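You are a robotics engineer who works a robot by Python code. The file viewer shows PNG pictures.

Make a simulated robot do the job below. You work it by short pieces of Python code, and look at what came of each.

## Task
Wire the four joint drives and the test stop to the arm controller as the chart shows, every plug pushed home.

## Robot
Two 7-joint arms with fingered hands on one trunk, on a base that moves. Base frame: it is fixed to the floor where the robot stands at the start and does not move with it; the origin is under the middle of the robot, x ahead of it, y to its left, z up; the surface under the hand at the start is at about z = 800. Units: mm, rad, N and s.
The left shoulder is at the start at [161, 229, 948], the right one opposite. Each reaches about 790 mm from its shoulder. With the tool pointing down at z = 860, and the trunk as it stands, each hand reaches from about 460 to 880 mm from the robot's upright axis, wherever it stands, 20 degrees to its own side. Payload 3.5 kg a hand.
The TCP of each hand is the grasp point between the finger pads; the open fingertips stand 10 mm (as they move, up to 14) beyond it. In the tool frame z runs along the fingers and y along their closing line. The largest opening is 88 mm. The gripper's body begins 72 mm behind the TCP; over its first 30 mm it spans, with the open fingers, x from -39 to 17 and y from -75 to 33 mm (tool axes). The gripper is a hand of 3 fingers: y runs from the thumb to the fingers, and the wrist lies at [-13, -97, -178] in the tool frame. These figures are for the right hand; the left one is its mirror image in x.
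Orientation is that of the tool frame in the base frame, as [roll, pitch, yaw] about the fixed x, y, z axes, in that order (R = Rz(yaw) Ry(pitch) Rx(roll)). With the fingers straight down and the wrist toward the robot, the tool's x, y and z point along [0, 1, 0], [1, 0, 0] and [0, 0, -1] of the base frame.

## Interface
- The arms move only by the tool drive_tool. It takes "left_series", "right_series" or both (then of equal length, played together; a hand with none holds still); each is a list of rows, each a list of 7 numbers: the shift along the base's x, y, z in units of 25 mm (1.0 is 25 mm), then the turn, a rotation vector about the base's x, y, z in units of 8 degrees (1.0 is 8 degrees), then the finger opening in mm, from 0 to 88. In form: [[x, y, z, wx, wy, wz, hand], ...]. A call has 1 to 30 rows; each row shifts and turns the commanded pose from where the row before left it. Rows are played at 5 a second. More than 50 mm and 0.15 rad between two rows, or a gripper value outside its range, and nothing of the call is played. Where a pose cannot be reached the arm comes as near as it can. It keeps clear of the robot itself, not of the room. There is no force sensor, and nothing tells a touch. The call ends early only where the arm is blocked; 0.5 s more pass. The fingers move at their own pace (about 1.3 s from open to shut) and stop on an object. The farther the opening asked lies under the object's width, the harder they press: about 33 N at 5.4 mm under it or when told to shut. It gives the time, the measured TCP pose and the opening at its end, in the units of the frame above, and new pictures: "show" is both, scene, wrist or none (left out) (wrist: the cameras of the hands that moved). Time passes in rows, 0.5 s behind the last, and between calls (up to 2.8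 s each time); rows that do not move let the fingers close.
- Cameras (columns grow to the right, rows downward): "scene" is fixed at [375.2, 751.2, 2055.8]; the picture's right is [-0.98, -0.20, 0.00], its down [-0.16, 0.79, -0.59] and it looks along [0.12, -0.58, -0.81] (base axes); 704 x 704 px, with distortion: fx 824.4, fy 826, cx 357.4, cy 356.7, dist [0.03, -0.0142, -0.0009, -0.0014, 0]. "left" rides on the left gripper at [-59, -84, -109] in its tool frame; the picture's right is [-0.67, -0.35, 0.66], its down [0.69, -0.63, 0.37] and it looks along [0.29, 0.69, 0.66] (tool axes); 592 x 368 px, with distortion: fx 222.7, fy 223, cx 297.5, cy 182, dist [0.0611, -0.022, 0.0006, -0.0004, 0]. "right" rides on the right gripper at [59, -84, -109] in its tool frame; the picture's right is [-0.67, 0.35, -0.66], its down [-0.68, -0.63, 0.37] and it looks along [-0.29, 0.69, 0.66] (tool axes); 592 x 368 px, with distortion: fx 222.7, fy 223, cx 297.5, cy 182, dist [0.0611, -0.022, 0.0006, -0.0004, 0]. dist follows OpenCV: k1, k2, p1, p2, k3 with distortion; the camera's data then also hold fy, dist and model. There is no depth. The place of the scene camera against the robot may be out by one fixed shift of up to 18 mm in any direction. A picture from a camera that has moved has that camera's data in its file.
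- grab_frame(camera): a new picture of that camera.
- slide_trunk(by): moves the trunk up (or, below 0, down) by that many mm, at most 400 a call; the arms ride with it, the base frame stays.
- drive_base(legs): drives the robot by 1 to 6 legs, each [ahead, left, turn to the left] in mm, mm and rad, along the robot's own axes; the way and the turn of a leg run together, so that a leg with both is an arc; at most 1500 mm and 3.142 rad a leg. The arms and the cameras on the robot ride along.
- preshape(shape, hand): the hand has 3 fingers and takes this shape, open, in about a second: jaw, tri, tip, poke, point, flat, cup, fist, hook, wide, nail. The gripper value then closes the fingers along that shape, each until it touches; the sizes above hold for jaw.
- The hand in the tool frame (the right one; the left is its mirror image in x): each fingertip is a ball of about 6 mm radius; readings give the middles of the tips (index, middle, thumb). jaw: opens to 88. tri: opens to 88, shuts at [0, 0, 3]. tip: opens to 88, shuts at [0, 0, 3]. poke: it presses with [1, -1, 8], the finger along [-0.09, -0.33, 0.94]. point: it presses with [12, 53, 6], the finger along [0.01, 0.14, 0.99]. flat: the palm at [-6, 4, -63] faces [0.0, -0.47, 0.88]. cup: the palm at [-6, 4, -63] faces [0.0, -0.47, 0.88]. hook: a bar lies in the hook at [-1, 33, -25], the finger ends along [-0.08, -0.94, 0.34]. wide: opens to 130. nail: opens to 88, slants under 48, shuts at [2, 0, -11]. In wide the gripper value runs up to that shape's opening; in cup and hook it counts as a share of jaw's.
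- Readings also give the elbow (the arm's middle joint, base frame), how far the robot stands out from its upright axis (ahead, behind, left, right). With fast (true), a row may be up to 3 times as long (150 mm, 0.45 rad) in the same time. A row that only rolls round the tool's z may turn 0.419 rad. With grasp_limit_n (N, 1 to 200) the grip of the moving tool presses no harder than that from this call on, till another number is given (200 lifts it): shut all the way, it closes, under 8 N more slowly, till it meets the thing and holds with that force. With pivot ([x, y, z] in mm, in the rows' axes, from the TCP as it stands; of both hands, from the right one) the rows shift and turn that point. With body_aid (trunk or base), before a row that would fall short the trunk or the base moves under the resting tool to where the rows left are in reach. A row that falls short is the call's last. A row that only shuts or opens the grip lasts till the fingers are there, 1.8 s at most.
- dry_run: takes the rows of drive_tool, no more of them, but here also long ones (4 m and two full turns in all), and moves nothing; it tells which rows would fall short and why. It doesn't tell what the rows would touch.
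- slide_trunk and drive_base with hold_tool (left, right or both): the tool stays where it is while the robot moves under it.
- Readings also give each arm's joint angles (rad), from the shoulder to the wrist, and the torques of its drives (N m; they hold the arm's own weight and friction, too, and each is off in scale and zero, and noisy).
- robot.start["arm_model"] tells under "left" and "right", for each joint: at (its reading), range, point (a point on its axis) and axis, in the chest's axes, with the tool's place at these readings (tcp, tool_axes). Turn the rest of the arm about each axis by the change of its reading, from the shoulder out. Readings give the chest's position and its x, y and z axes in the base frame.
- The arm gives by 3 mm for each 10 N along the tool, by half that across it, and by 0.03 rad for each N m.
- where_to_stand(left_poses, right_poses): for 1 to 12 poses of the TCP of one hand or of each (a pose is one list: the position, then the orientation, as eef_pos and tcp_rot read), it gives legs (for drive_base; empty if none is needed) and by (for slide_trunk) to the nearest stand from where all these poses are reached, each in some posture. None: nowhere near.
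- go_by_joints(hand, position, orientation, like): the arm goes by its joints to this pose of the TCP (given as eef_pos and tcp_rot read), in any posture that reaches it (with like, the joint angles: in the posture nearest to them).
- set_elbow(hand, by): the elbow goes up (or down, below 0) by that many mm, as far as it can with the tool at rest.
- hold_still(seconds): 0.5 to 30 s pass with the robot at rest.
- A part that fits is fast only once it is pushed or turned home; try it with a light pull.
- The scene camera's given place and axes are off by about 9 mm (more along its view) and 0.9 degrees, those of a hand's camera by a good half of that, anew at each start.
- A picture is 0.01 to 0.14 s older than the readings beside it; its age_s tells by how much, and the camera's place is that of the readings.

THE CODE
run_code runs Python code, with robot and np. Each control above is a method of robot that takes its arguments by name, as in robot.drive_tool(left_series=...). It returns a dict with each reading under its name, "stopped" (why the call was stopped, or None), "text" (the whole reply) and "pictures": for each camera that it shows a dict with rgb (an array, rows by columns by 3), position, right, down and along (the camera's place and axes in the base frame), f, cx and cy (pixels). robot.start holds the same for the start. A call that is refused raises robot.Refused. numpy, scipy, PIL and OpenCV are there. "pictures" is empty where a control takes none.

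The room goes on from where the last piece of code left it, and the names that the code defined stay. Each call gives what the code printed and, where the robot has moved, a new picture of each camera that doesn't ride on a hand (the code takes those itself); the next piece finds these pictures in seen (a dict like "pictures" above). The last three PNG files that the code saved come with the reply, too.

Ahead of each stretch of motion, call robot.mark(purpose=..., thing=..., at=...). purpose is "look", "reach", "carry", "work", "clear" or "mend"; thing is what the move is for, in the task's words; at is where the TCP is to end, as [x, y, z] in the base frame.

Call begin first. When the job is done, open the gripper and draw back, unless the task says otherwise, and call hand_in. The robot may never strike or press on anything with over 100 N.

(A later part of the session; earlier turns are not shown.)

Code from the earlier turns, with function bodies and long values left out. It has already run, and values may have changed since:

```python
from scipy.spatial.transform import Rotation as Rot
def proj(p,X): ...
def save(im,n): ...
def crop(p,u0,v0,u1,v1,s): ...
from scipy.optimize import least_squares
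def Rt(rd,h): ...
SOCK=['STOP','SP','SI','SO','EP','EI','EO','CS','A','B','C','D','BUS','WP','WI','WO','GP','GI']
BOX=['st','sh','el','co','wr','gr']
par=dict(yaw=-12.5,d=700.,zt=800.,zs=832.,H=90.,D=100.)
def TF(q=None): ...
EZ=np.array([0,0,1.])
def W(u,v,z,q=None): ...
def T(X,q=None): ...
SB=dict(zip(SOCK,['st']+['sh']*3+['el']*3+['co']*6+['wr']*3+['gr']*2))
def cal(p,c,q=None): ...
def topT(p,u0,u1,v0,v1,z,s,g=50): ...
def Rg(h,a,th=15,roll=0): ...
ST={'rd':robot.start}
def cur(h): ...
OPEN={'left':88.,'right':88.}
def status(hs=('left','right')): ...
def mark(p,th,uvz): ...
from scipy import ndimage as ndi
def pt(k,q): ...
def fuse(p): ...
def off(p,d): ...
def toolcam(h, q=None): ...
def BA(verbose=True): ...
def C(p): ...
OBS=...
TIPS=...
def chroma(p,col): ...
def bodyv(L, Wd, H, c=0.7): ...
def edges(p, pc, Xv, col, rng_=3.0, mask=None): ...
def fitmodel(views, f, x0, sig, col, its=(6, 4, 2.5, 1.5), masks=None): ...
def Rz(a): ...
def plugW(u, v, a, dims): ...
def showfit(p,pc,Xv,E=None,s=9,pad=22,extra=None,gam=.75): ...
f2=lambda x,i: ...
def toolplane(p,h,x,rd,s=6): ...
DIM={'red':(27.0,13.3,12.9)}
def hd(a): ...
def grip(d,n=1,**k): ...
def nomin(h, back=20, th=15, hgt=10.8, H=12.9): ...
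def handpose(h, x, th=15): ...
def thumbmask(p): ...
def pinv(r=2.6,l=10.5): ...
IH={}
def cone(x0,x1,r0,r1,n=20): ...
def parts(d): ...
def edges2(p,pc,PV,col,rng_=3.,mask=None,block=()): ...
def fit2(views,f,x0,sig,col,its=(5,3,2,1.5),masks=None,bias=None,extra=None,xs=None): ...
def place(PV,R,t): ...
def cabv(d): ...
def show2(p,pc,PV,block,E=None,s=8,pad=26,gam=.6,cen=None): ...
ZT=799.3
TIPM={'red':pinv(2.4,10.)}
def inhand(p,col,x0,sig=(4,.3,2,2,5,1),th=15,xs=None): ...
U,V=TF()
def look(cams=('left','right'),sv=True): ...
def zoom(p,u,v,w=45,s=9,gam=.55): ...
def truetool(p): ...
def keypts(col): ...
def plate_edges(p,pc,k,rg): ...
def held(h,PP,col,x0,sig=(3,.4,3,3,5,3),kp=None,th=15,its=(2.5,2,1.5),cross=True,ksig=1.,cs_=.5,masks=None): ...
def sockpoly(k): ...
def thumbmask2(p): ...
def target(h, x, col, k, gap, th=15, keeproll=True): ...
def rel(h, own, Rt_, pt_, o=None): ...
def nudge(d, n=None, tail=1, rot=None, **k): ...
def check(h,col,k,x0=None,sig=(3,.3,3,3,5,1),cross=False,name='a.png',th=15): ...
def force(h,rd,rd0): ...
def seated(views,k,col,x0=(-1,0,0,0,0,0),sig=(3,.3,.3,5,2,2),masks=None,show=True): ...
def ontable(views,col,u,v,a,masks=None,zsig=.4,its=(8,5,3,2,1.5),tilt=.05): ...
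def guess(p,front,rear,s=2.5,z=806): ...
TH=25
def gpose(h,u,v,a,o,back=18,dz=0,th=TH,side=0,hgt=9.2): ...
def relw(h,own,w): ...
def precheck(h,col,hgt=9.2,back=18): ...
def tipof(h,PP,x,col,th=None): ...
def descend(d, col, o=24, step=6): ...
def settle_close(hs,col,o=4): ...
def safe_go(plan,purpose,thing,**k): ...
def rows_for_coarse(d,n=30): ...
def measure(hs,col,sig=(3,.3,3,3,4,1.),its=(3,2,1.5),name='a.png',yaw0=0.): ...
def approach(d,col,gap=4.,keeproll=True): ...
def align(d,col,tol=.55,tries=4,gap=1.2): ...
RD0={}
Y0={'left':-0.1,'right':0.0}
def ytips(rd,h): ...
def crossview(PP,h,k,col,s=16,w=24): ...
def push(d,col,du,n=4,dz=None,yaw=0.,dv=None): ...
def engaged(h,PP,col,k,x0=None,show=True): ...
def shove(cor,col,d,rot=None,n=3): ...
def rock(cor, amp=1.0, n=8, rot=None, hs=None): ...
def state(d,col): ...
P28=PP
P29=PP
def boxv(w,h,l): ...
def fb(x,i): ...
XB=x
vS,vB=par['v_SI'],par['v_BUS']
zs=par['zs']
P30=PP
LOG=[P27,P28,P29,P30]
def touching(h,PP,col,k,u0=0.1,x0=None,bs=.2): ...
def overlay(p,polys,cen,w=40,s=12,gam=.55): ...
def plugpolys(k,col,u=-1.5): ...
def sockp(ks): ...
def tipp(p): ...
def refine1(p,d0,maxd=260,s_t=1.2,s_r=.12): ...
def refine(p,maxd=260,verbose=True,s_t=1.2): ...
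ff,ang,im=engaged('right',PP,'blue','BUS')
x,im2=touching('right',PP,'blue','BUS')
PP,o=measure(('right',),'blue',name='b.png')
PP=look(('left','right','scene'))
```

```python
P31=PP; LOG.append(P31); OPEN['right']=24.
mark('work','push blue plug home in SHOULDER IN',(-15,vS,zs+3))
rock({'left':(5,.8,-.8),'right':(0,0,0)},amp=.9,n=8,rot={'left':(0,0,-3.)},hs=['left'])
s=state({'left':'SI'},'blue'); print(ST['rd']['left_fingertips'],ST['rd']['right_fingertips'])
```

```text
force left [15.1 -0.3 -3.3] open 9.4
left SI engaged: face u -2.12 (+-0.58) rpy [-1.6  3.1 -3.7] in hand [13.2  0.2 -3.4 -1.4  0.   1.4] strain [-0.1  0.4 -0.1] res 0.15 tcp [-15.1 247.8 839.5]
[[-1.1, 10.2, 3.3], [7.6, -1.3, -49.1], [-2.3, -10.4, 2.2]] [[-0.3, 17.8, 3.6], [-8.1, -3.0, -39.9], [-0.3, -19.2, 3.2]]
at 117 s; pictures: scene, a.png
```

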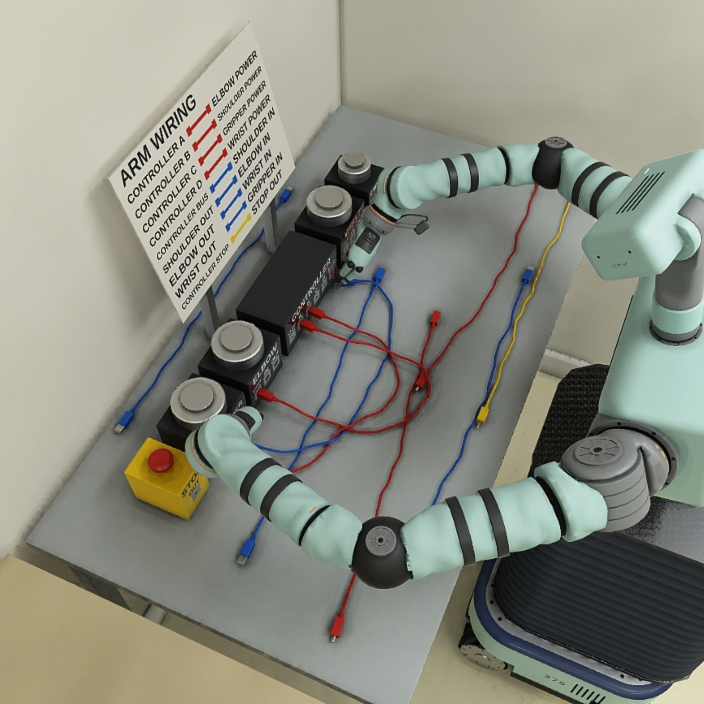

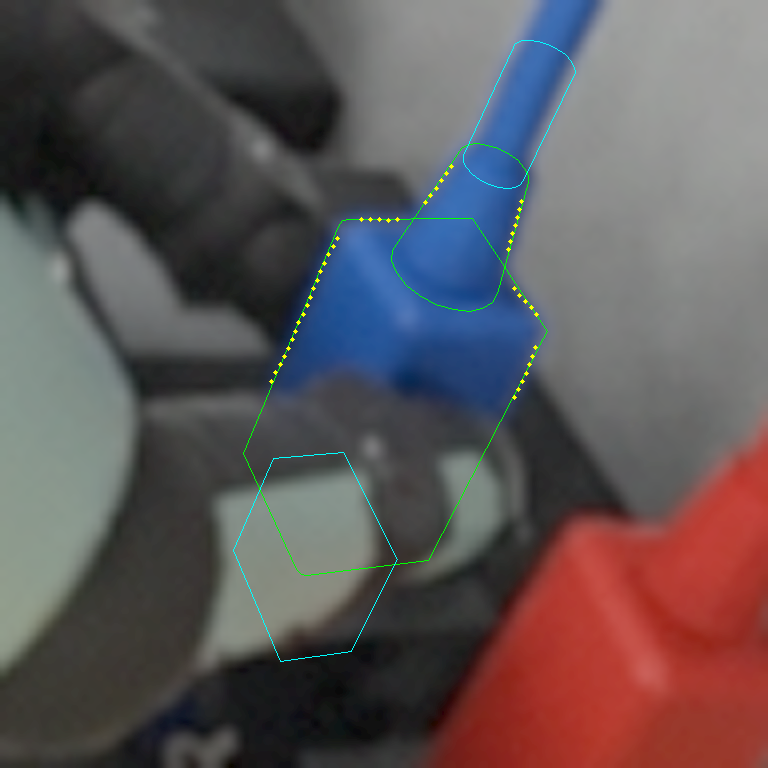

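```python
PP=look(sv=False)
for h in PP: refine(PP[h])
def inhole(views,k,col,masks=None,sa=1.5,sb=.3,u0=-2,show=True,s=8,pad=26,b0=None):
    d=DIM[col]
    def f(x,i):
        R=Rz(par['yaw'])@Rot.from_euler('xyz',x[3:6],degrees=True).as_matrix(); t=W(0,par['v_'+k]+x[1],par['zs']+x[2])+R[:,0]*x[0]
        return C(views[i]),place(parts(d),R,t),place([cabv(d),TIPM[col]],R,t)
    n=len(views)
    x,E,e,sd=fit2(views,f,[u0,0,0,0,0,0]+[b0 if b0 is not None else -.15]*n,[4,.25,.3,3,sa,sa]+[sb]*n,col,its=(3,2,1.5),masks=masks,bias=lambda x,i:x[6+i])
    print(k,'in hole: face u %.2f +-%.2f'%(x[0],sd[0]),'vz',x[1:3].round(2),'rpy',x[3:6].round(1),'bias',x[6:].round(2),'res',round(e,2),[len(k_) for k_ in E])
    R=Rz(par['yaw'])@Rot.from_euler('xyz',x[3:6],degrees=True).as_matrix(); t=W(0,par['v_'+k]+x[1],par['zs']+x[2])+R[:,0]*x[0]
    return x,np.hstack([show2(p,*f(x,i),E[i],s=s,pad=pad) for i,p in enumerate(views)]),(R,t)
def inhand_of(p,Rt_):
    R0,t0=truetool(p); G=Rg(p['cam'],[1,0,0],TH); R=G@R0.T@Rt_[0]; t=G@R0.T@(Rt_[1]-t0); a=Rot.from_matrix(R).as_euler('xyz',degrees=True)
    return np.r_[t,a], round(t[1]-t[0]*np.radians(a[2]),2)
x,im,Rt_=inhole([PP['left']],'SI','blue',[thumbmask2(PP['left'])]); print(inhand_of(PP['left'],Rt_))
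save(im,'a.png')
save(overlay(PP['right'],sockp(['EO','EI','EP','SO','SI'])+[(X,(0,255,0),True) for X in place(parts(DIM['blue']),*Rt_)]+plugpolys('EP','red')+tipp(PP['left']),(-15,220,836),w=26,s=15),'b.png')
for k,pp in (('SP',['left']),('EP',['left','right']),('A',['left','right']),('B',['right'])):
    x,im,_=inhole([PP[c] for c in pp],k,'red')
```

```text
left refined [0.36 0.54 0.64] [-0.04  0.02  0.05] n 74 / 100 ['EI', 'EP', 'SI', 'SO', 'SP'] res 0.16 [58, 58, 58, 58, 58]
right refined [ 1.93  1.24 -2.98] [ 0.2   0.01 -0.08] n 75 / 105 ['A', 'B', 'BUS', 'D', 'WP'] res 0.19 [53, 53, 53, 53, 53]
SI in hole: face u -0.75 +-0.43 vz [-0.04  0.15] rpy [-0.4  0.2 -0.4] bias [-0.01] res 0.18 [49]
(array([14.59,  0.13, -3.45, -0.33, -2.84,  4.68]), np.float64(-1.06))
SP in hole: face u -1.34 +-0.28 vz [0.19 0.01] rpy [ 6.2 -2.2 -0.8] bias [0.04] res 0.17 [117]
EP in hole: face u -1.29 +-0.37 vz [-0.48 -0.2 ] rpy [-2.2 -1.4  2.8] bias [-0.4   0.21] res 0.48 [62, 32]
A in hole: face u -1.67 +-0.45 vz [-0.2   0.09] rpy [-5.7  0.7  1.9] bias [-0.17 -0.23] res 0.55 [26, 39]
B in hole: face u -1.56 +-0.42 vz [-0.26 -0.98] rpy [ 3.3 -2.4  2.6] bias [-0.33] res 0.49 [48]
at 117 s; pictures: a.png, b.png
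```

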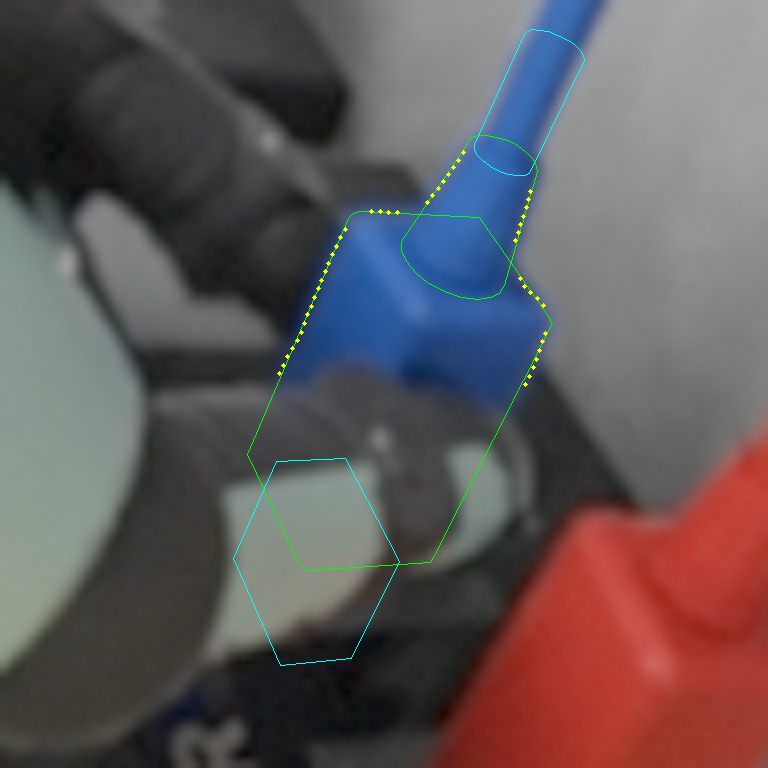

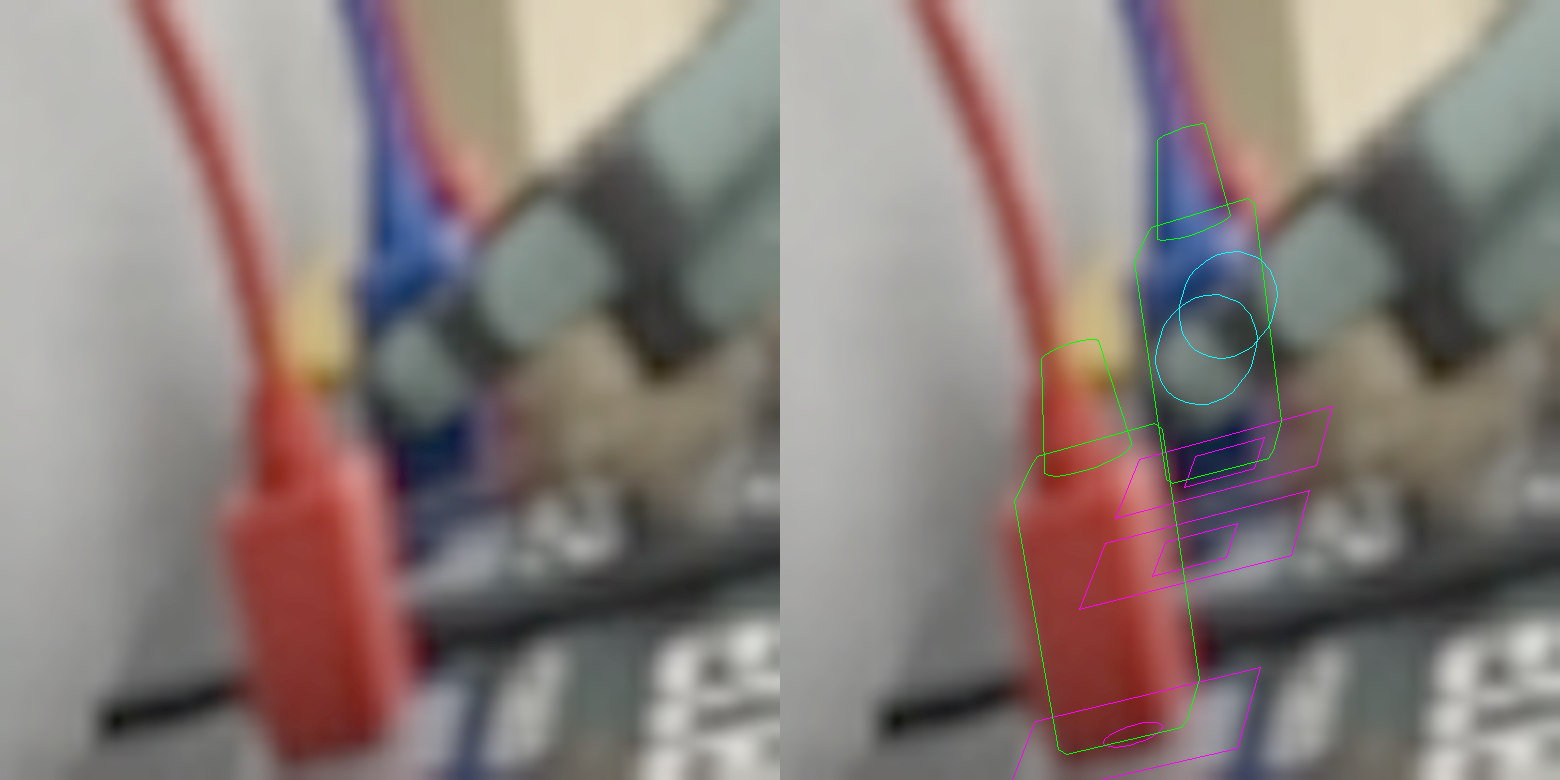

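```python
P32=PP; LOG.append(P32)
for i,Q in enumerate(LOG):
    for h in ('left','right'):
        p=Q[h]; d=refine(p,verbose=False)
        if d is None: continue
        a=(truetool(p)[1]-C(p)['position']); a/=np.linalg.norm(a)
        print(i,h,'tcp',T(Rt(p['rd'],h)[1]).round(1),'d',T(d[:3]+W(0,0,0)).round(2),'along ray %.2f'%(d[:3]@a),'rot',d[3:].round(2),len(p['E']),sorted({e[3] for e in p['E']}))
p=PP['right']
save(overlay(p,sockp(['CS','A','B','C','D','BUS']),(0,-125,836),w=72,s=5),'a.png'); save(crop(p,0,0,592,368,2.5),'right.png')
print({k:round(v,2) for k,v in par.items() if not k.startswith('v_')})
```

```text
0 left tcp [-42.5 283.3 874.3] d [ 1.27 -0.48 -0.76] along ray 1.48 rot [ 0.01  0.01 -0.06] 122 ['SI', 'SO', 'SP', 'STOP']
0 right tcp [-45.3 -66.1 874.6] d [0.37 0.23 0.28] along ray 0.24 rot [ 0.16  0.02 -0.17] 179 ['A', 'B', 'C', 'CS', 'D']
1 left tcp [-42.5 283.3 874.3] d [ 1.28 -0.47 -0.78] along ray 1.49 rot [ 0.01  0.01 -0.06] 122 ['SI', 'SO', 'SP', 'STOP']
1 right tcp [-45.3 -66.1 874.6] d [0.35 0.23 0.3 ] along ray 0.21 rot [ 0.16  0.02 -0.17] 180 ['A', 'B', 'C', 'CS', 'D']
left no plates
2 right tcp [-149.9 -273.2  846.1] d [-0.24 -0.17 -0.44] along ray 0.21 rot [-0.    0.04  0.01] 119 ['WI', 'WP']
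3 left tcp [-43.  246.4 835.5] d [ 0.13 -0.53  0.71] along ray 0.05 rot [ 0.06 -0.01 -0.01] 78 ['SI', 'SO', 'SP']
3 right tcp [ -44.2 -154.   836.2] d [ 0.31 -0.76  0.51] along ray -0.45 rot [ 0.01 -0.01 -0.04] 56 ['BUS', 'C', 'D']
4 left tcp [-17.9 244.7 840.6] d [-0.13 -0.54 -0.18] along ray 0.34 rot [-0.08  0.06  0.07] 94 ['EI', 'EP', 'SI', 'SO', 'SP']
4 right tcp [ -32.  -156.6  840.5] d [ 1.4   1.66 -1.43] along ray 2.55 rot [ 0.17  0.02 -0.1 ] 90 ['A', 'B', 'BUS', 'C', 'D', 'WP']
5 left tcp [-14.8 247.4 839. ] d [0.36 0.54 0.64] along ray -0.46 rot [-0.04  0.02  0.05] 74 ['EI', 'EP', 'SI', 'SO', 'SP']
5 right tcp [ -30.  -156.1  840.1] d [ 1.93  1.24 -2.98] along ray 3.41 rot [ 0.2   0.01 -0.08] 75 ['A', 'B', 'BUS', 'D', 'WP']
{'yaw': np.float64(-13.59), 'd': np.float64(681.59), 'zt': np.float64(801.22), 'zs': np.float64(835.09), 'H': np.float64(87.2), 'D': np.float64(97.16), 'st_l': np.float64(395.78), 'st_r': np.float64(327.07), 'st_u': np.float64(0.01), 'sh_l': np.float64(303.3), 'sh_r': np.float64(189.17), 'sh_u': np.float64(0.01), 'el_l': np.float64(173.1), 'el_r': np.float64(59.52), 'el_u': np.float64(-0.01), 'co_l': np.float64(39.28), 'co_r': np.float64(-177.48), 'co_u': np.float64(-0.02), 'wr_l': np.float64(-197.26), 'wr_r': np.float64(-311.63), 'wr_u': np.float64(-0.03), 'gr_l': np.float64(-334.9), 'gr_r': np.float64(-415.69), 'gr_u': np.float64(0.04), 'scene0': np.float64(-4.35), 'scene1': np.float64(1.21), 'scene2': np.float64(25.2), 'scene3': np.float64(0.02), 'scene4': np.float64(0.57), 'scene5': np.float64(0.9), 'left0': np.float64(3.83), 'left1': np.float64(2.6), 'left2': np.float64(2.26), 'left3': np.float64(-0.22), 'left4': np.float64(0.06), 'left5': np.float64(0.2), 'right0': np.float64(0.62), 'right1': np.float64(-3.08), 'right2': np.float64(11.74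), 'right3': np.float64(-0.17), 'right4': np.float64(0.07), 'right5': np.float64(0.01), 'chBLx': np.float64(824.02), 'chBLy': np.float64(-52.95), 'chBLz': np.float64(951.06), 'R2Lx': np.float64(682.24), 'R2Ly': np.float64(137.51), 'R2Lz': np.float64(805.88), 'B3Lx': np.float64(587.36), 'B3Ly': np.float64(233.01), 'B3Lz': np.float64(805.38), 'R1Lx': np.float64(660.47), 'R1Ly': np.float64(-95.89), 'R1Lz': np.float64(807.21), 'hp': np.float64(12.21), 'pitch': np.float64(34.27)}
at 117 s; pictures: a.png, right.png
```

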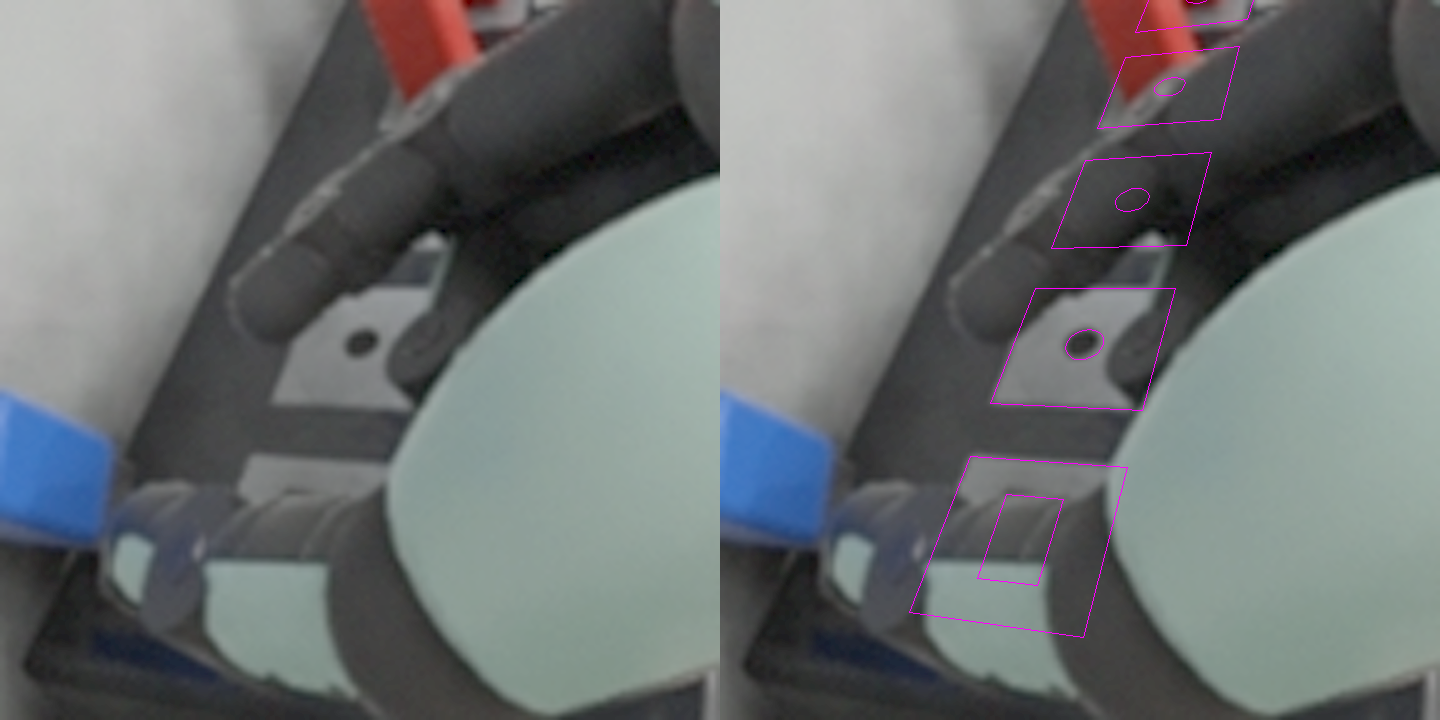

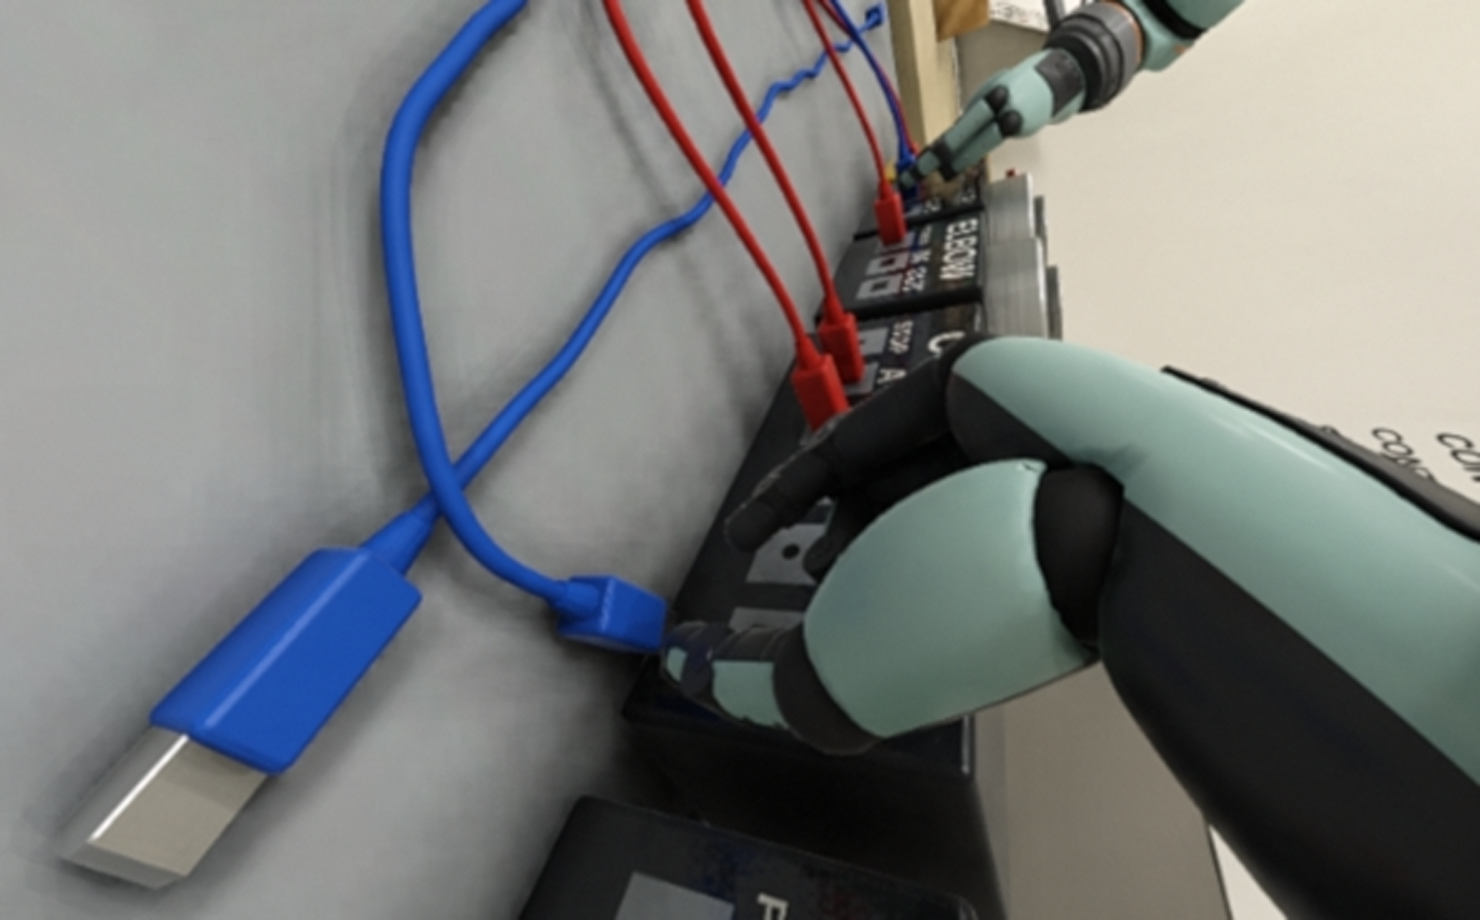

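```python
import time, scipy.sparse as sp_
t0=time.time()
ALL=[]; seenpos=set()
for n in ['P%d'%i for i in range(1,33)]+['P11b']:
    Q_=globals()[n]
    for h in ('left','right'):
        p=Q_.get(h)
        if p is None or 'rd' not in p or 'cam' not in p: continue
        key=(h,tuple(np.round(p['position'],2)))
        if key in seenpos: continue
        seenpos.add(key); ALL.append(p)
inobs={id(o[0]) for o in OBS}
print(len(ALL),len(inobs))
VIEWS=[]
for p in ALL:
    if id(p) in inobs: continue
    fuse(p)
    import io,contextlib
    with contextlib.redirect_stdout(io.StringIO()): d=refine(p,verbose=False,maxd=300)
    if d is not None and len(p['E'])>=40: VIEWS.append(p)
print(len(VIEWS),time.time()-t0)
par.setdefault('pb_left',0.); par.setdefault('pb_right',0.)
def BA2(views,verbose=True,st=.7,sr=.12,commit=True):
    keys=list(par); nk=len(keys); no=len(OBS); nv=len(views); pre=[]
    for p in views:
        E=p['E']; pc=C(p); ks=[e[3] for e in E]; ee=np.array([e[4] for e in E]); tt=np.array([e[5] for e in E]); nv_=np.array([1,0,-1,0])[ee]; nz_=np.array([0,1,0,-1])[ee]
        X=np.array([e[0] for e in E]); n=np.array([e[2] for e in E]); y=np.array([e[1] for e in E])
        sg=np.sign(((proj(pc,X+nv_[:,None]*V+nz_[:,None]*EZ)-proj(pc,X))*n).sum(1))
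        pre.append((np.array([SOCK.index(k) for k in ks]),nv_,nz_,tt,n*sg[:,None],y))
    def res(x,out=False):
        q=dict(zip(keys,x[:nk])); D=x[nk:].reshape(no+nv,6); blocks=[]; o=[]; cache={}; U_,V_=TF(q)
        for (p,c,ob,sg),d in zip(OBS,D):
            for k in ob:
                if k not in cache: cache[k]=pt(k,q)
            e=proj(off(cal(p,c,q),d),np.array([cache[k] for k in ob]))-np.array(list(ob.values())); blocks.append(np.r_[e.ravel()/sg,d[:3]/st,d[3:]/sr]); o.append(e)
        vs=np.array([q['v_'+k] for k in SOCK]); us=np.array([q[SB[k]+'_u'] for k in SOCK])
        for p,(ik_,a,b,t,n,y),d in zip(views,pre,D[no:]):
            X=np.outer(q['d']+us[ik_],U_)+np.outer(vs[ik_]+a*q['hp']+b*t,V_)+np.outer(q['zs']+b*q['hp']+a*t,EZ)
            e=((proj(off(cal(p,p['cam'],q),d),X)-y)*n).sum(1)+q['pb_'+p['cam']]; blocks.append(np.r_[e/.5,d[:3]/st,d[3:]/sr]); o.append(e)
        r=[]
        for p,ob in TIPS:
            h=p['cam']; e=proj(toolcam(h,q),np.array([p['rd'][h+'_fingertips'][i] for i in ob]))-np.array(list(ob.values())); r+=list(e.ravel()/1.0)
        for c,(s1,s2) in dict(scene=(12,.7),left=(4.5,.4),right=(4.5,.4)).items():
            r+=[q[f'{c}{i}']/s1 for i in range(3)]+[q[f'{c}{i}']/s2 for i in range(3,6)]
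        r+=[(q['zt']-800)/1.5,(q['zs']-q['zt']-34.1)/.2,q['pb_left']/.3,q['pb_right']/.3]+[q[b+'_u']/0.1 for b in BOX]
        for a,b in zip(SOCK[:-1],SOCK[1:]):
            if SB[a]==SB[b]: r.append((q['v_'+a]-q['v_'+b]-q['pitch'])/0.03)
        blocks.append(np.array(r))
        return (blocks,o) if out else np.concatenate(blocks)
    x0=np.r_[[par[k] for k in keys],np.concatenate([o[0].get('d',np.zeros(6)) for o in OBS]+[p['d'] for p in views])]
    B,_=res(x0,True); S=sp_.lil_matrix((sum(map(len,B)),len(x0)),dtype=int); S[:,:nk]=1; i=0
    for j,b in enumerate(B[:-1]): S[i:i+len(b),nk+6*j:nk+6*j+6]=1; i+=len(b)
    from scipy.optimize._numdiff import approx_derivative, group_columns
    S=S.tocsc(); g=group_columns(S); x=x0.copy()
    for it in range(6):
        r=res(x); J=approx_derivative(res,x,method='2-point',abs_step=1e-4,sparsity=(S,g)).toarray(); w=1/np.sqrt(1+(r/2)**2)
        H=J.T@(J*w[:,None])+1e-6*np.eye(len(x)); x=x-np.linalg.solve(H,J.T@(w*r))
    sd=np.sqrt(np.diag(np.linalg.inv(H))); _,o=res(x,True); D=x[nk:].reshape(-1,6)
    print({k:(round(x[i],2),round(x[i]-par[k],2),round(sd[i],2)) for i,k in enumerate(keys) if k[:2] in('v_','pb','le','ri') or k in('yaw','d','zs','zt','hp','pitch')})
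    if verbose:
        for p,e,d in zip([o_[0] for o_ in OBS]+views,o,D): print(p.get('cam'),len(e),'rms',np.sqrt((e**2).mean()).round(2),'d',T(d[:3]+W(0,0,0)).round(2),d[3:].round(2))
    return dict(zip(keys,x[:nk])),D
q2,D2=BA2(VIEWS); print(time.time()-t0)
```

```text
56 10
Traceback (most recent call last):
  File "code96", line 17, in <module>
    fuse(p)
    ~~~~^^^
  File "code19", line 8, in fuse
    h=p['cam']; R,t=Rt(p['rd'],h); p['raw']=(p['position'].copy(),Rc_(p).copy())
                    ~~^^^^^^^^^^^
  File "code5", line 4, in Rt
    def Rt(rd,h): return Rot.from_euler('xyz',rd[h+'_tcp_rot']).as_matrix(), np.array(rd[h+'_eef_pos'],float)
                                              ~~^^^^^^^^^^^^^^
TypeError: 'NoneType' object is not subscriptable
at 117 s; pictures: none, as the robot has not moved
```

```python
import time, scipy.sparse as sp_, io, contextlib
t0=time.time()
VIEWS=[]
for p in ALL:
    if id(p) in inobs or p['rd'] is None: continue
    fuse(p)
    with contextlib.redirect_stdout(io.StringIO()): d=refine(p,verbose=False,maxd=300)
    if d is not None and len(p['E'])>=40: VIEWS.append(p)
print(len(VIEWS),time.time()-t0)
par.setdefault('pb_left',0.); par.setdefault('pb_right',0.)
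def BA2(views,verbose=True,st=.7,sr=.12):
    keys=list(par); nk=len(keys); no=len(OBS); nv=len(views); pre=[]
    for p in views:
        E=p['E']; pc=C(p); ks=[e[3] for e in E]; ee=np.array([e[4] for e in E]); tt=np.array([e[5] for e in E]); nv_=np.array([1,0,-1,0])[ee]; nz_=np.array([0,1,0,-1])[ee]
        X=np.array([e[0] for e in E]); n=np.array([e[2] for e in E]); y=np.array([e[1] for e in E])
        sg=np.sign(((proj(pc,X+nv_[:,None]*V+nz_[:,None]*EZ)-proj(pc,X))*n).sum(1))
        pre.append((np.array([SOCK.index(k) for k in ks]),nv_,nz_,tt,n*sg[:,None],y))
    def res(x,out=False):
        q=dict(zip(keys,x[:nk])); D=x[nk:].reshape(no+nv,6); blocks=[]; o=[]; cache={}; U_,V_=TF(q)
        for (p,c,ob,sg),d in zip(OBS,D):
            for k in ob:
                if k not in cache: cache[k]=pt(k,q)
            e=proj(off(cal(p,c,q),d),np.array([cache[k] for k in ob]))-np.array(list(ob.values())); blocks.append(np.r_[e.ravel()/sg,d[:3]/st,d[3:]/sr]); o.append(e)
        vs=np.array([q['v_'+k] for k in SOCK]); us=np.array([q[SB[k]+'_u'] for k in SOCK])
        for p,(ik_,a,b,t,n,y),d in zip(views,pre,D[no:]):
            X=np.outer(q['d']+us[ik_],U_)+np.outer(vs[ik_]+a*q['hp']+b*t,V_)+np.outer(q['zs']+b*q['hp']+a*t,EZ)
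            e=((proj(off(cal(p,p['cam'],q),d),X)-y)*n).sum(1)+q['pb_'+p['cam']]; blocks.append(np.r_[e/.5,d[:3]/st,d[3:]/sr]); o.append(e)
        r=[]
        for p,ob in TIPS:
            h=p['cam']; e=proj(toolcam(h,q),np.array([p['rd'][h+'_fingertips'][i] for i in ob]))-np.array(list(ob.values())); r+=list(e.ravel()/1.0)
        for c,(s1,s2) in dict(scene=(12,.7),left=(4.5,.4),right=(4.5,.4)).items():
            r+=[q[f'{c}{i}']/s1 for i in range(3)]+[q[f'{c}{i}']/s2 for i in range(3,6)]
        r+=[(q['zt']-800)/1.5,(q['zs']-q['zt']-34.1)/.2,q['pb_left']/.3,q['pb_right']/.3]+[q[b+'_u']/0.1 for b in BOX]
        for a,b in zip(SOCK[:-1],SOCK[1:]):
            if SB[a]==SB[b]: r.append((q['v_'+a]-q['v_'+b]-q['pitch'])/0.03)
        blocks.append(np.array(r))
        return (blocks,o) if out else np.concatenate(blocks)
    x0=np.r_[[par[k] for k in keys],np.concatenate([o[0].get('d',np.zeros(6)) for o in OBS]+[p['d'] for p in views])]
    B,_=res(x0,True); cuts=np.r_[0,np.cumsum([len(b) for b in B])]; x=x0.copy()
    for it in range(6):
        r=res(x); J=np.zeros((len(r),len(x)))
        for i in range(nk): y=x.copy(); y[i]+=1e-4; J[:,i]=(res(y)-r)/1e-4
        for i in range(6):
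            y=x.copy(); y[nk+i::6]+=1e-4; c=(res(y)-r)/1e-4
            for j in range(no+nv): J[cuts[j]:cuts[j+1],nk+6*j+i]=c[cuts[j]:cuts[j+1]]
        w=1/np.sqrt(1+(r/2)**2); H=J.T@(J*w[:,None])+1e-6*np.eye(len(x)); x=x-np.linalg.solve(H,J.T@(w*r))
    sd=np.sqrt(np.diag(np.linalg.inv(H))); _,o=res(x,True); D=x[nk:].reshape(-1,6)
    print('; '.join('%s %.2f (%+.2f, sd %.2f)'%(k,x[i],x[i]-par[k],sd[i]) for i,k in enumerate(keys) if k[:2] in('v_','pb','le','ri') or k in('yaw','d','zs','zt','hp','pitch')))
    if verbose:
        for p,e,d in zip([o_[0] for o_ in OBS]+views,o,D): print(p.get('cam'),len(e),'rms',np.sqrt((e**2).mean()).round(2),'d',T(d[:3]+W(0,0,0)).round(2),d[3:].round(2))
    return dict(zip(keys,x[:nk])),D
q2,D2=BA2(VIEWS); print(time.time()-t0)
```

```text
Traceback (most recent call last):
  File "code97", line 6, in <module>
    fuse(p)
    ~~~~^^^
  File "code19", line 8, in fuse
    h=p['cam']; R,t=Rt(p['rd'],h); p['raw']=(p['position'].copy(),Rc_(p).copy())
                    ~~^^^^^^^^^^^
  File "code5", line 4, in Rt
    def Rt(rd,h): return Rot.from_euler('xyz',rd[h+'_tcp_rot']).as_matrix(), np.array(rd[h+'_eef_pos'],float)
                                              ~~^^^^^^^^^^^^^^
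KeyError: 'right_tcp_rot'
at 117 s; pictures: none, as the robot has not moved
```

```python
t0=time.time()
VIEWS=[]
for p in ALL:
    if id(p) in inobs or p['rd'] is None or p['cam']+'_tcp_rot' not in p['rd']: continue
    fuse(p)
    with contextlib.redirect_stdout(io.StringIO()): d=refine(p,verbose=False,maxd=300)
    if d is not None and len(p['E'])>=40: VIEWS.append(p)
print(len(VIEWS),time.time()-t0)
par.setdefault('pb_left',0.); par.setdefault('pb_right',0.)
def BA2(views,verbose=True,st=.7,sr=.12):
    keys=list(par); nk=len(keys); no=len(OBS); nv=len(views); pre=[]
    for p in views:
        E=p['E']; pc=C(p); ks=[e[3] for e in E]; ee=np.array([e[4] for e in E]); tt=np.array([e[5] for e in E]); nv_=np.array([1,0,-1,0])[ee]; nz_=np.array([0,1,0,-1])[ee]
        X=np.array([e[0] for e in E]); n=np.array([e[2] for e in E]); y=np.array([e[1] for e in E])
        sg=np.sign(((proj(pc,X+nv_[:,None]*V+nz_[:,None]*EZ)-proj(pc,X))*n).sum(1))
        pre.append((np.array([SOCK.index(k) for k in ks]),nv_,nz_,tt,n*sg[:,None],y))
    def res(x,out=False):
        q=dict(zip(keys,x[:nk])); D=x[nk:].reshape(no+nv,6); blocks=[]; o=[]; cache={}; U_,V_=TF(q)
        for (p,c,ob,sg),d in zip(OBS,D):
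            for k in ob:
                if k not in cache: cache[k]=pt(k,q)
            e=proj(off(cal(p,c,q),d),np.array([cache[k] for k in ob]))-np.array(list(ob.values())); blocks.append(np.r_[e.ravel()/sg,d[:3]/st,d[3:]/sr]); o.append(e)
        vs=np.array([q['v_'+k] for k in SOCK]); us=np.array([q[SB[k]+'_u'] for k in SOCK])
        for p,(ik_,a,b,t,n,y),d in zip(views,pre,D[no:]):
            X=np.outer(q['d']+us[ik_],U_)+np.outer(vs[ik_]+a*q['hp']+b*t,V_)+np.outer(q['zs']+b*q['hp']+a*t,EZ)
            e=((proj(off(cal(p,p['cam'],q),d),X)-y)*n).sum(1)+q['pb_'+p['cam']]; blocks.append(np.r_[e/.5,d[:3]/st,d[3:]/sr]); o.append(e)
        r=[]
        for p,ob in TIPS:
            h=p['cam']; e=proj(toolcam(h,q),np.array([p['rd'][h+'_fingertips'][i] for i in ob]))-np.array(list(ob.values())); r+=list(e.ravel()/1.0)
        for c,(s1,s2) in dict(scene=(12,.7),left=(4.5,.4),right=(4.5,.4)).items():
            r+=[q[f'{c}{i}']/s1 for i in range(3)]+[q[f'{c}{i}']/s2 for i in range(3,6)]
        r+=[(q['zt']-800)/1.5,(q['zs']-q['zt']-34.1)/.2,q['pb_left']/.3,q['pb_right']/.3]+[q[b+'_u']/0.1 for b in BOX]
        for a,b in zip(SOCK[:-1],SOCK[1:]):
            if SB[a]==SB[b]: r.append((q['v_'+a]-q['v_'+b]-q['pitch'])/0.03)
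        blocks.append(np.array(r))
        return (blocks,o) if out else np.concatenate(blocks)
    x0=np.r_[[par[k] for k in keys],np.concatenate([o[0].get('d',np.zeros(6)) for o in OBS]+[p['d'] for p in views])]
    B,_=res(x0,True); cuts=np.r_[0,np.cumsum([len(b) for b in B])]; x=x0.copy()
    for it in range(6):
        r=res(x); J=np.zeros((len(r),len(x)))
        for i in range(nk): y=x.copy(); y[i]+=1e-4; J[:,i]=(res(y)-r)/1e-4
        for i in range(6):
            y=x.copy(); y[nk+i::6]+=1e-4; c=(res(y)-r)/1e-4
            for j in range(no+nv): J[cuts[j]:cuts[j+1],nk+6*j+i]=c[cuts[j]:cuts[j+1]]
        w=1/np.sqrt(1+(r/2)**2); H=J.T@(J*w[:,None])+1e-6*np.eye(len(x)); x=x-np.linalg.solve(H,J.T@(w*r))
    sd=np.sqrt(np.diag(np.linalg.inv(H))); _,o=res(x,True); D=x[nk:].reshape(-1,6)
    print('; '.join('%s %.2f (%+.2f, sd %.2f)'%(k,x[i],x[i]-par[k],sd[i]) for i,k in enumerate(keys) if k[:2] in('v_','pb','le','ri') or k in('yaw','d','zs','zt','hp','pitch')))
    if verbose:
        for p,e,d in zip([o_[0] for o_ in OBS]+views,o,D): print(p.get('cam'),len(e),'rms',np.sqrt((e**2).mean()).round(2),'d',T(d[:3]+W(0,0,0)).round(2),d[3:].round(2))
    return dict(zip(keys,x[:nk])),D
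q2,D2=BA2(VIEWS); print(time.time()-t0)
```

```text
45 252.82651925086975
yaw -13.53 (+0.06, sd 0.05); d 681.46 (-0.13, sd 0.21); zt 801.21 (-0.00, sd 0.33); zs 835.08 (-0.00, sd 0.27); v_STOP 361.45 (-0.46, sd 0.63); v_SP 280.29 (-0.66, sd 0.56); v_SI 246.13 (-0.55, sd 0.55); v_SO 212.00 (-0.42, sd 0.54); v_EP 149.86 (-0.94, sd 0.52); v_EI 115.72 (-0.81, sd 0.52); v_EO 81.61 (-0.65, sd 0.52); v_CS 15.51 (-0.89, sd 0.51); v_A -18.61 (-0.74, sd 0.51); v_B -52.81 (-0.67, sd 0.51); v_C -86.94 (-0.53, sd 0.51); v_D -121.09 (-0.42, sd 0.52); v_BUS -155.22 (-0.28, sd 0.53); v_WP -221.35 (-1.44, sd 0.57); v_WI -255.49 (-1.31, sd 0.57); v_WO -289.61 (-1.17, sd 0.59); v_GP -358.63 (-0.79, sd 0.67); v_GI -392.77 (-0.66, sd 0.68); left0 3.41 (-0.42, sd 0.26); left1 2.97 (+0.38, sd 0.26); left2 2.64 (+0.38, sd 0.30); left3 -0.15 (+0.07, sd 0.06); left4 0.14 (+0.08, sd 0.05); left5 0.02 (-0.18, sd 0.05); right0 0.63 (+0.01, sd 0.23); right1 -2.62 (+0.46, sd 0.23); right2 12.82 (+1.09, sd 0.28); right3 -0.08 (+0.08, sd 0.06); right4 0.06 (-0.01, sd 0.04); right5 0.26 (+0.25, sd 0.05); hp 12.10 (-0.11, sd 0.02); pitch 34.14 (-0.13, sd 0.03); pb_left 0.05 (+0.05, sd 0.02); pb_right 0.02 (+0.02, sd 0.01)
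scene 47 rms 0.42 d [ 0.02 -0.02 -0.05] [-0.   -0.   -0.03]
left 30 rms 0.39 d [-0.18  0.33  0.17] [0.08 0.01 0.04]
right 28 rms 0.54 d [-0.08 -0.37  0.3 ] [-0.11  0.01  0.07]
right 16 rms 0.17 d [ 0.25 -0.58 -0.52] [-0.14  0.07  0.1 ]
left 8 rms 0.18 d [-0.24 -0.08 -0.57] [ 0.08  0.06 -0.06]
right 8 rms 0.15 d [ 0.1   0.27 -0.36] [-0.04  0.05  0.06]
left 4 rms 0.17 d [ 0.14  0.11 -0.47] [ 0.02  0.04 -0.01]
right 8 rms 0.14 d [ 0.38  0.04 -0.04] [-0.06  0.02  0.05]
right 8 rms 0.21 d [-0.22  0.31 -0.21] [-0.07  0.1   0.06]
left 4 rms 0.07 d [ 0.03 -0.39  0.05] [-0.01 -0.   -0.02]
left 109 rms 0.17 d [-0.3   0.06 -0.2 ] [ 0.13  0.07 -0.06]
right 130 rms 0.19 d [-0.18  0.26 -0.  ] [-0.1   0.23  0.11]
right 80 rms 0.13 d [-0.92  0.53  0.01] [0.01 0.07 0.09]
left 81 rms 0.09 d [ 0.05 -0.43 -0.03] [-0.07  0.04  0.03]
right 174 rms 0.16 d [0.61 0.02 0.51] [ 0.01 -0.02 -0.04]
right 190 rms 0.16 d [-0.04  0.09  0.01] [-0.03  0.05  0.04]
right 189 rms 0.17 d [-0.47 -0.06 -0.21] [0.07 0.05 0.05]
right 200 rms 0.16 d [ 0.37  0.4  -0.36] [0.01 0.07 0.04]
right 206 rms 0.16 d [-0.21 -0.1   0.82] [ 0.05  0.01 -0.05]
left 156 rms 0.17 d [-0.12  0.02  0.28] [-0.05  0.    0.03]
right 207 rms 0.17 d [-0.15  0.24  0.81] [0.02 0.01 0.01]
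left 145 rms 0.15 d [-0.05  0.04  0.41] [ 0.    0.01 -0.02]
right 188 rms 0.17 d [ 0.56 -0.22 -0.22] [-0.01  0.03 -0.03]
left 151 rms 0.17 d [0.09 0.06 0.14] [0.02 0.02 0.01]
right 218 rms 0.17 d [-0.28 -0.17 -0.69] [ 0.06  0.08 -0.09]
left 142 rms 0.16 d [0.21 0.04 0.09] [ 0.03  0.   -0.02]
right 218 rms 0.16 d [-0.43 -0.33 -0.2 ] [ 0.02  0.05 -0.09]
left 142 rms 0.19 d [0.35 0.02 0.16] [0.03 0.02 0.04]
right 206 rms 0.17 d [-0.38 -0.11 -0.35] [ 0.04  0.1  -0.03]
left 166 rms 0.17 d [ 0.51  0.01 -0.33] [ 0.05  0.03 -0.  ]
right 269 rms 0.16 d [0.2  0.27 0.11] [ 0.01  0.02 -0.03]
left 117 rms 0.14 d [0.67 0.03 0.56] [ 0.06 -0.06  0.02]
right 266 rms 0.15 d [0.23 0.17 0.09] [ 0.01  0.02 -0.02]
left 118 rms 0.2 d [ 0.3  -0.35 -0.01] [-0.11  0.02  0.08]
right 260 rms 0.15 d [0.26 0.14 0.08] [ 0.01  0.02 -0.02]
left 148 rms 0.2 d [-0.03 -0.36  0.11] [-0.07  0.09 -0.02]
right 261 rms 0.14 d [0.24 0.13 0.03] [0.01 0.01 0.  ]
left 144 rms 0.19 d [-0.31  0.09  0.83] [-0.05  0.05  0.07]
right 261 rms 0.14 d [0.24 0.21 0.07] [-0.02  0.03  0.01]
left 157 rms 0.21 d [-0.14  0.17 -0.43] [0.02 0.06 0.09]
right 259 rms 0.15 d [ 0.39 -0.03 -0.45] [ 0.04  0.03 -0.06]
left 154 rms 0.19 d [ 0.01 -0.04 -0.4 ] [-0.12  0.08 -0.07]
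left 199 rms 0.15 d [-0.54 -0.29 -0.02] [ 0.17  0.05 -0.14]
left 61 rms 0.11 d [-0.17  0.68  0.4 ] [ 0.03 -0.01  0.03]
right 100 rms 0.13 d [0.08 0.16 0.04] [0.05 0.01 0.01]
left 159 rms 0.19 d [ 0.17  0.07 -0.33] [ 0.02 -0.02 -0.06]
right 231 rms 0.13 d [ 0.2  -0.03  0.68] [ 0.03  0.   -0.06]
left 97 rms 0.16 d [-0.14  0.23 -0.23] [0.06 0.05 0.02]
right 178 rms 0.17 d [-0.06 -0.2  -0.44] [-0.16  0.14  0.08]
left 119 rms 0.19 d [-0.16 -0.46  0.57] [ 0.01 -0.   -0.01]
right 85 rms 0.13 d [ 0.09 -0.53  0.93] [ 0.06 -0.06 -0.07]
left 117 rms 0.21 d [-0.48 -0.27 -0.29] [-0.11  0.12 -0.01]
right 121 rms 0.15 d [-0.02  0.12 -0.39] [ 0.1   0.   -0.06]
left 91 rms 0.19 d [-0.03  0.54  0.43] [-0.04  0.04  0.05]
right 98 rms 0.14 d [-0.44 -0.38 -0.85] [ 0.12  0.06 -0.08]
263.3414649963379
at 117 s; pictures: none, as the robot has not moved
```

```python
par_old=dict(par); par.update(q2); U,V=TF(); zs=par['zs']; vS,vB=par['v_SI'],par['v_BUS']
for p,d in zip([o[0] for o in OBS]+VIEWS,D2): p['d']=d
def plate_edges(p,pc,k,rg):
    U,V=TF(); v=par['v_'+k]; z=par['zs']; hp=par['hp']; u=par[SB[k]+'_u']
    if 'g' not in p: a=p['rgb'].astype(np.float32); p['g']=(a.mean(2),a[...,2],a.max(2)-a.min(2))
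    g=p['g'][int(k=='STOP')]; sat=p['g'][2]; out=[]
    ds=np.linspace(-rg-1.5,rg+1.5,int((2*rg+3)*8)+1); dd=ds[1]-ds[0]; m=int(round(1.4/dd))
    ee=np.repeat(np.arange(4),15); tt=np.tile(np.linspace(-10.5,10.5,15),4); nv=np.array([1,0,-1,0])[ee]; nz=np.array([0,1,0,-1])[ee]
    X=U*(par['d']+u)+np.outer(v+nv*hp+nz*tt,V)+np.outer(z+nz*hp+nv*tt,EZ); n3=np.outer(nv,V)+np.outer(nz,EZ)
    xs=proj(pc,X[:,None]+ds[None,:,None]*n3[:,None]); ok=(xs.min((1,2))>=0)&(xs[...,0].max(1)<=g.shape[1]-1)&(xs[...,1].max(1)<=g.shape[0]-1)
    if not ok.any(): return []
    X,n3,xs,ee,tt,nv,nz=X[ok],n3[ok],xs[ok],ee[ok],tt[ok],nv[ok],nz[ok]; j=np.arange(len(X))
    pr=ndi.map_coordinates(g,[xs[...,1],xs[...,0]],order=3,prefilter=False); gr=-np.gradient(pr,axis=1); i=gr[:,m:-m].argmax(1)+m
    hi,lo=pr[j,i-m],pr[j,i+m]; s1,s2=[ndi.map_coordinates(sat,[xs[j,i+q,1],xs[j,i+q,0]],order=1) for q in (-m,m)]
    good=~((hi<1.45*lo)|(hi-lo<14)|(s1>0.22*hi+(25 if k=='STOP' else 4))|((k!='STOP')&(s2>22)))
    w=np.clip(gr-.35*gr[j,i][:,None],0,None)*(abs(ds[None]-ds[i][:,None])<1.6); d=(w*ds).sum(1)/(w.sum(1)+1e-9)
    y=proj(pc,X+d[:,None]*n3); tg=proj(pc,X+np.outer(nz,V)+np.outer(nv,EZ))-proj(pc,X); n=np.c_[tg[:,1],-tg[:,0]]/np.linalg.norm(tg,axis=1)[:,None]
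    return [(X[a],y[a],n[a],k,int(ee[a]),tt[a]) for a in j[good]]
_r1=refine1
def refine(p,maxd=280,verbose=True,s_t=.6):
    p.pop('d',None); p.pop('E',None); o=[refine1(p,s*1.8*p[a],maxd,s_t,.1) for a,s in (('down',0),('down',1),('down',-1),('right',1),('right',-1))]; o=[x for x in o if x]
    if not o:
        if verbose: print(p['cam'],'no plates')
        return None
    sc,d,E,n,res=max(o,key=lambda x:x[0]); p['d']=d; p['E']=E
    if verbose or res>.25: print(p['cam'],'refined',(T(d[:3]+W(0,0,0))).round(2),d[3:].round(2),'n',len(E),'/',n,sorted({e[3] for e in E}),'res',res.round(2),[round(x[0]) for x in o])
    return d
t0=time.time(); refine(P32['right']); print(time.time()-t0)
# blue size again: B3L, B3R, B2R(far), B2R(near x2)
vw=[P29['left'],P29['right'],P29['right'],P30['right'],P32['right']]; ix=[0,1,2,2,2]
def fb(x,i):
    j=ix[i]; d=x[9:15]; R=Rz(x[3*j+2]+par['yaw']); t=W(x[3*j],x[3*j+1],ZT+x[17]+d[2]/2)
    return C(vw[i]),place(parts(d),R,t),place([cabv(d),TIPM['blue']],R,t)
x,E,e,sd=fit2(vw,fb,np.r_[XB,-.1,-.1,0],[5,5,10]*3+[3,3,3,2,1,.5,.3,.3,1],'blue',its=(3,2,1.5),bias=lambda x,i:x[15 if i==0 else 16])
print(x.round(2),sd.round(2),e)
```

```text
right refined [-0.46 -0.45 -0.77] [ 0.08  0.06 -0.03] n 95 / 114 ['A', 'B', 'BUS', 'D', 'WP'] res 0.1 [75, 76, 75, 76, 76]
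0.6067769527435303
[-166.01  349.64   91.86 -150.77 -290.07  -88.95  -78.13 -224.39  -86.01   27.08   13.32   12.96   10.21    4.24    2.78   -0.14   -0.13    1.  ] [0.12 0.2  0.31 0.1  0.17 0.25 0.05 0.08 0.07 0.11 0.08 0.19 1.74 0.07 0.25 0.09 0.1  0.12] 0.30127092051800364
at 117 s; pictures: none, as the robot has not moved
```

```python
DIM['blue']=(27.1,13.3,13.0,10.3,4.25,2.8)
x,im,Rt_=inhole([P32['left']],'SI','blue',[thumbmask2(P32['left'])]); print(inhand_of(P32['left'],Rt_))
x,im,Rt_=inhole([P31['left']],'SI','blue',[thumbmask2(P31['left'])],u0=-6,sa=3); print(inhand_of(P31['left'],Rt_))
def held2(p,col,x0,y0=0.,sy=1.5,b0=-.15,sb=.1,syaw=1.,its=(3,2,1.5),q=False):
    h=p['cam']; Rt_,tt=truetool(p); d=DIM[col]
    def wpose(x): R,t=handpose(h,x,TH); return Rt_@R,Rt_@t+tt
    def f(x,i): R,t=wpose(x); return C(p),place(parts(d),R,t),place([cabv(d),TIPM[col]],R,t)
    ex=lambda x:np.array([(x[1]-x[0]*np.radians(x[5])-y0)/sy,x[5]/syaw])
    x,E,e,sd=fit2([p],f,np.r_[x0,b0],[4,4,4,3,5,8,sb],col,its=its,extra=ex,bias=lambda x,i:x[6],masks=[thumbmask2(p)])
    R,t=wpose(x); tip=T(R@np.array(keypts(col)['tip'])+t); ang=Rot.from_matrix(Rz(-par['yaw'])@R).as_euler('xyz',degrees=True)
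    if not q: print(h,'held',x.round(2),'sd',sd.round(2),'res',round(e,2),len(E[0]),'| tip',tip.round(2),'rpy',ang.round(1))
    return x,tip,ang,show2(p,*f(x,0),E[0])
for h in ('left','right'):
    held2(P30[h],'blue',[16,0,-2.5,0,0,0],sy=.2,sb=.5); held2(P30[h],'blue',[16,0,-2.5,0,0,0],sy=3,sb=.05)
for k,pp in (('SP',[P30['left'],P32['left']]),('B',[P28['right']]),('A',[P28['right']]),('EP',[P28['right'],P28['left']])):
    x,im,_=inhole(pp,k,'red')
```

```text
SI in hole: face u -0.75 +-0.44 vz [-0.05  0.2 ] rpy [ 0.3  0.5 -0.6] bias [0.16] res 0.23 [48]
(array([14.6 ,  0.3 , -3.15,  0.4 , -2.62,  4.47]), np.float64(-0.84))
SI in hole: face u -6.65 +-0.83 vz [-0.15  0.32] rpy [-0.1  3.2  1.2] bias [-0.07] res 0.19 [45]
(array([12.46,  1.27, -3.3 , -0.04,  0.01,  3.63]), np.float64(0.48))
left held [16.23 -0.06 -1.76  1.25 -2.66 -0.23 -0.25] sd [0.31 0.34 0.41 1.86 1.03 0.95 0.13] res 0.12 41 | tip [-15.27 246.28 834.76] rpy [ 1.2 -2.7  0.1]
left held [16.53 -0.27 -2.01  1.56 -2.53 -0.24 -0.16] sd [0.88 1.01 0.74 1.88 1.04 0.95 0.05] res 0.13 41 | tip [-14.96 246.06 834.47] rpy [ 1.5 -2.5  0. ]
right held [14.8  -0.02 -2.64 -1.77  0.99 -0.04 -0.25] sd [0.32 0.31 0.34 1.59 0.94 0.92 0.12] res 0.15 52 | tip [ -18.23 -155.02  835.32] rpy [-1.5  0.9  0.2]
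right held [15.22  0.31 -2.99 -1.93  1.04 -0.04 -0.16] sd [0.67 0.73 0.61 1.61 0.94 0.93 0.05] res 0.15 51 | tip [ -17.81 -154.68  834.95] rpy [-1.6  1.   0.2]
SP in hole: face u -1.22 +-0.18 vz [ 0.12 -0.18] rpy [ 6.3 -2.3 -0.6] bias [ 0.02 -0.03] res 0.24 [87, 118]
B in hole: face u -2.46 +-0.41 vz [-0.1  -0.05] rpy [-2.3 -2.  -0.3] bias [-0.1] res 0.16 [68]
A in hole: face u -1.80 +-0.44 vz [0.08 0.12] rpy [-0.7  2.3 -2.2] bias [-0.11] res 0.22 [54]
EP in hole: face u -0.66 +-0.23 vz [ 0.24 -0.08] rpy [ 1.9  0.1 -1.1] bias [ 0.03 -0.15] res 0.23 [44, 49]
at 117 s; pictures: none, as the robot has not moved
```

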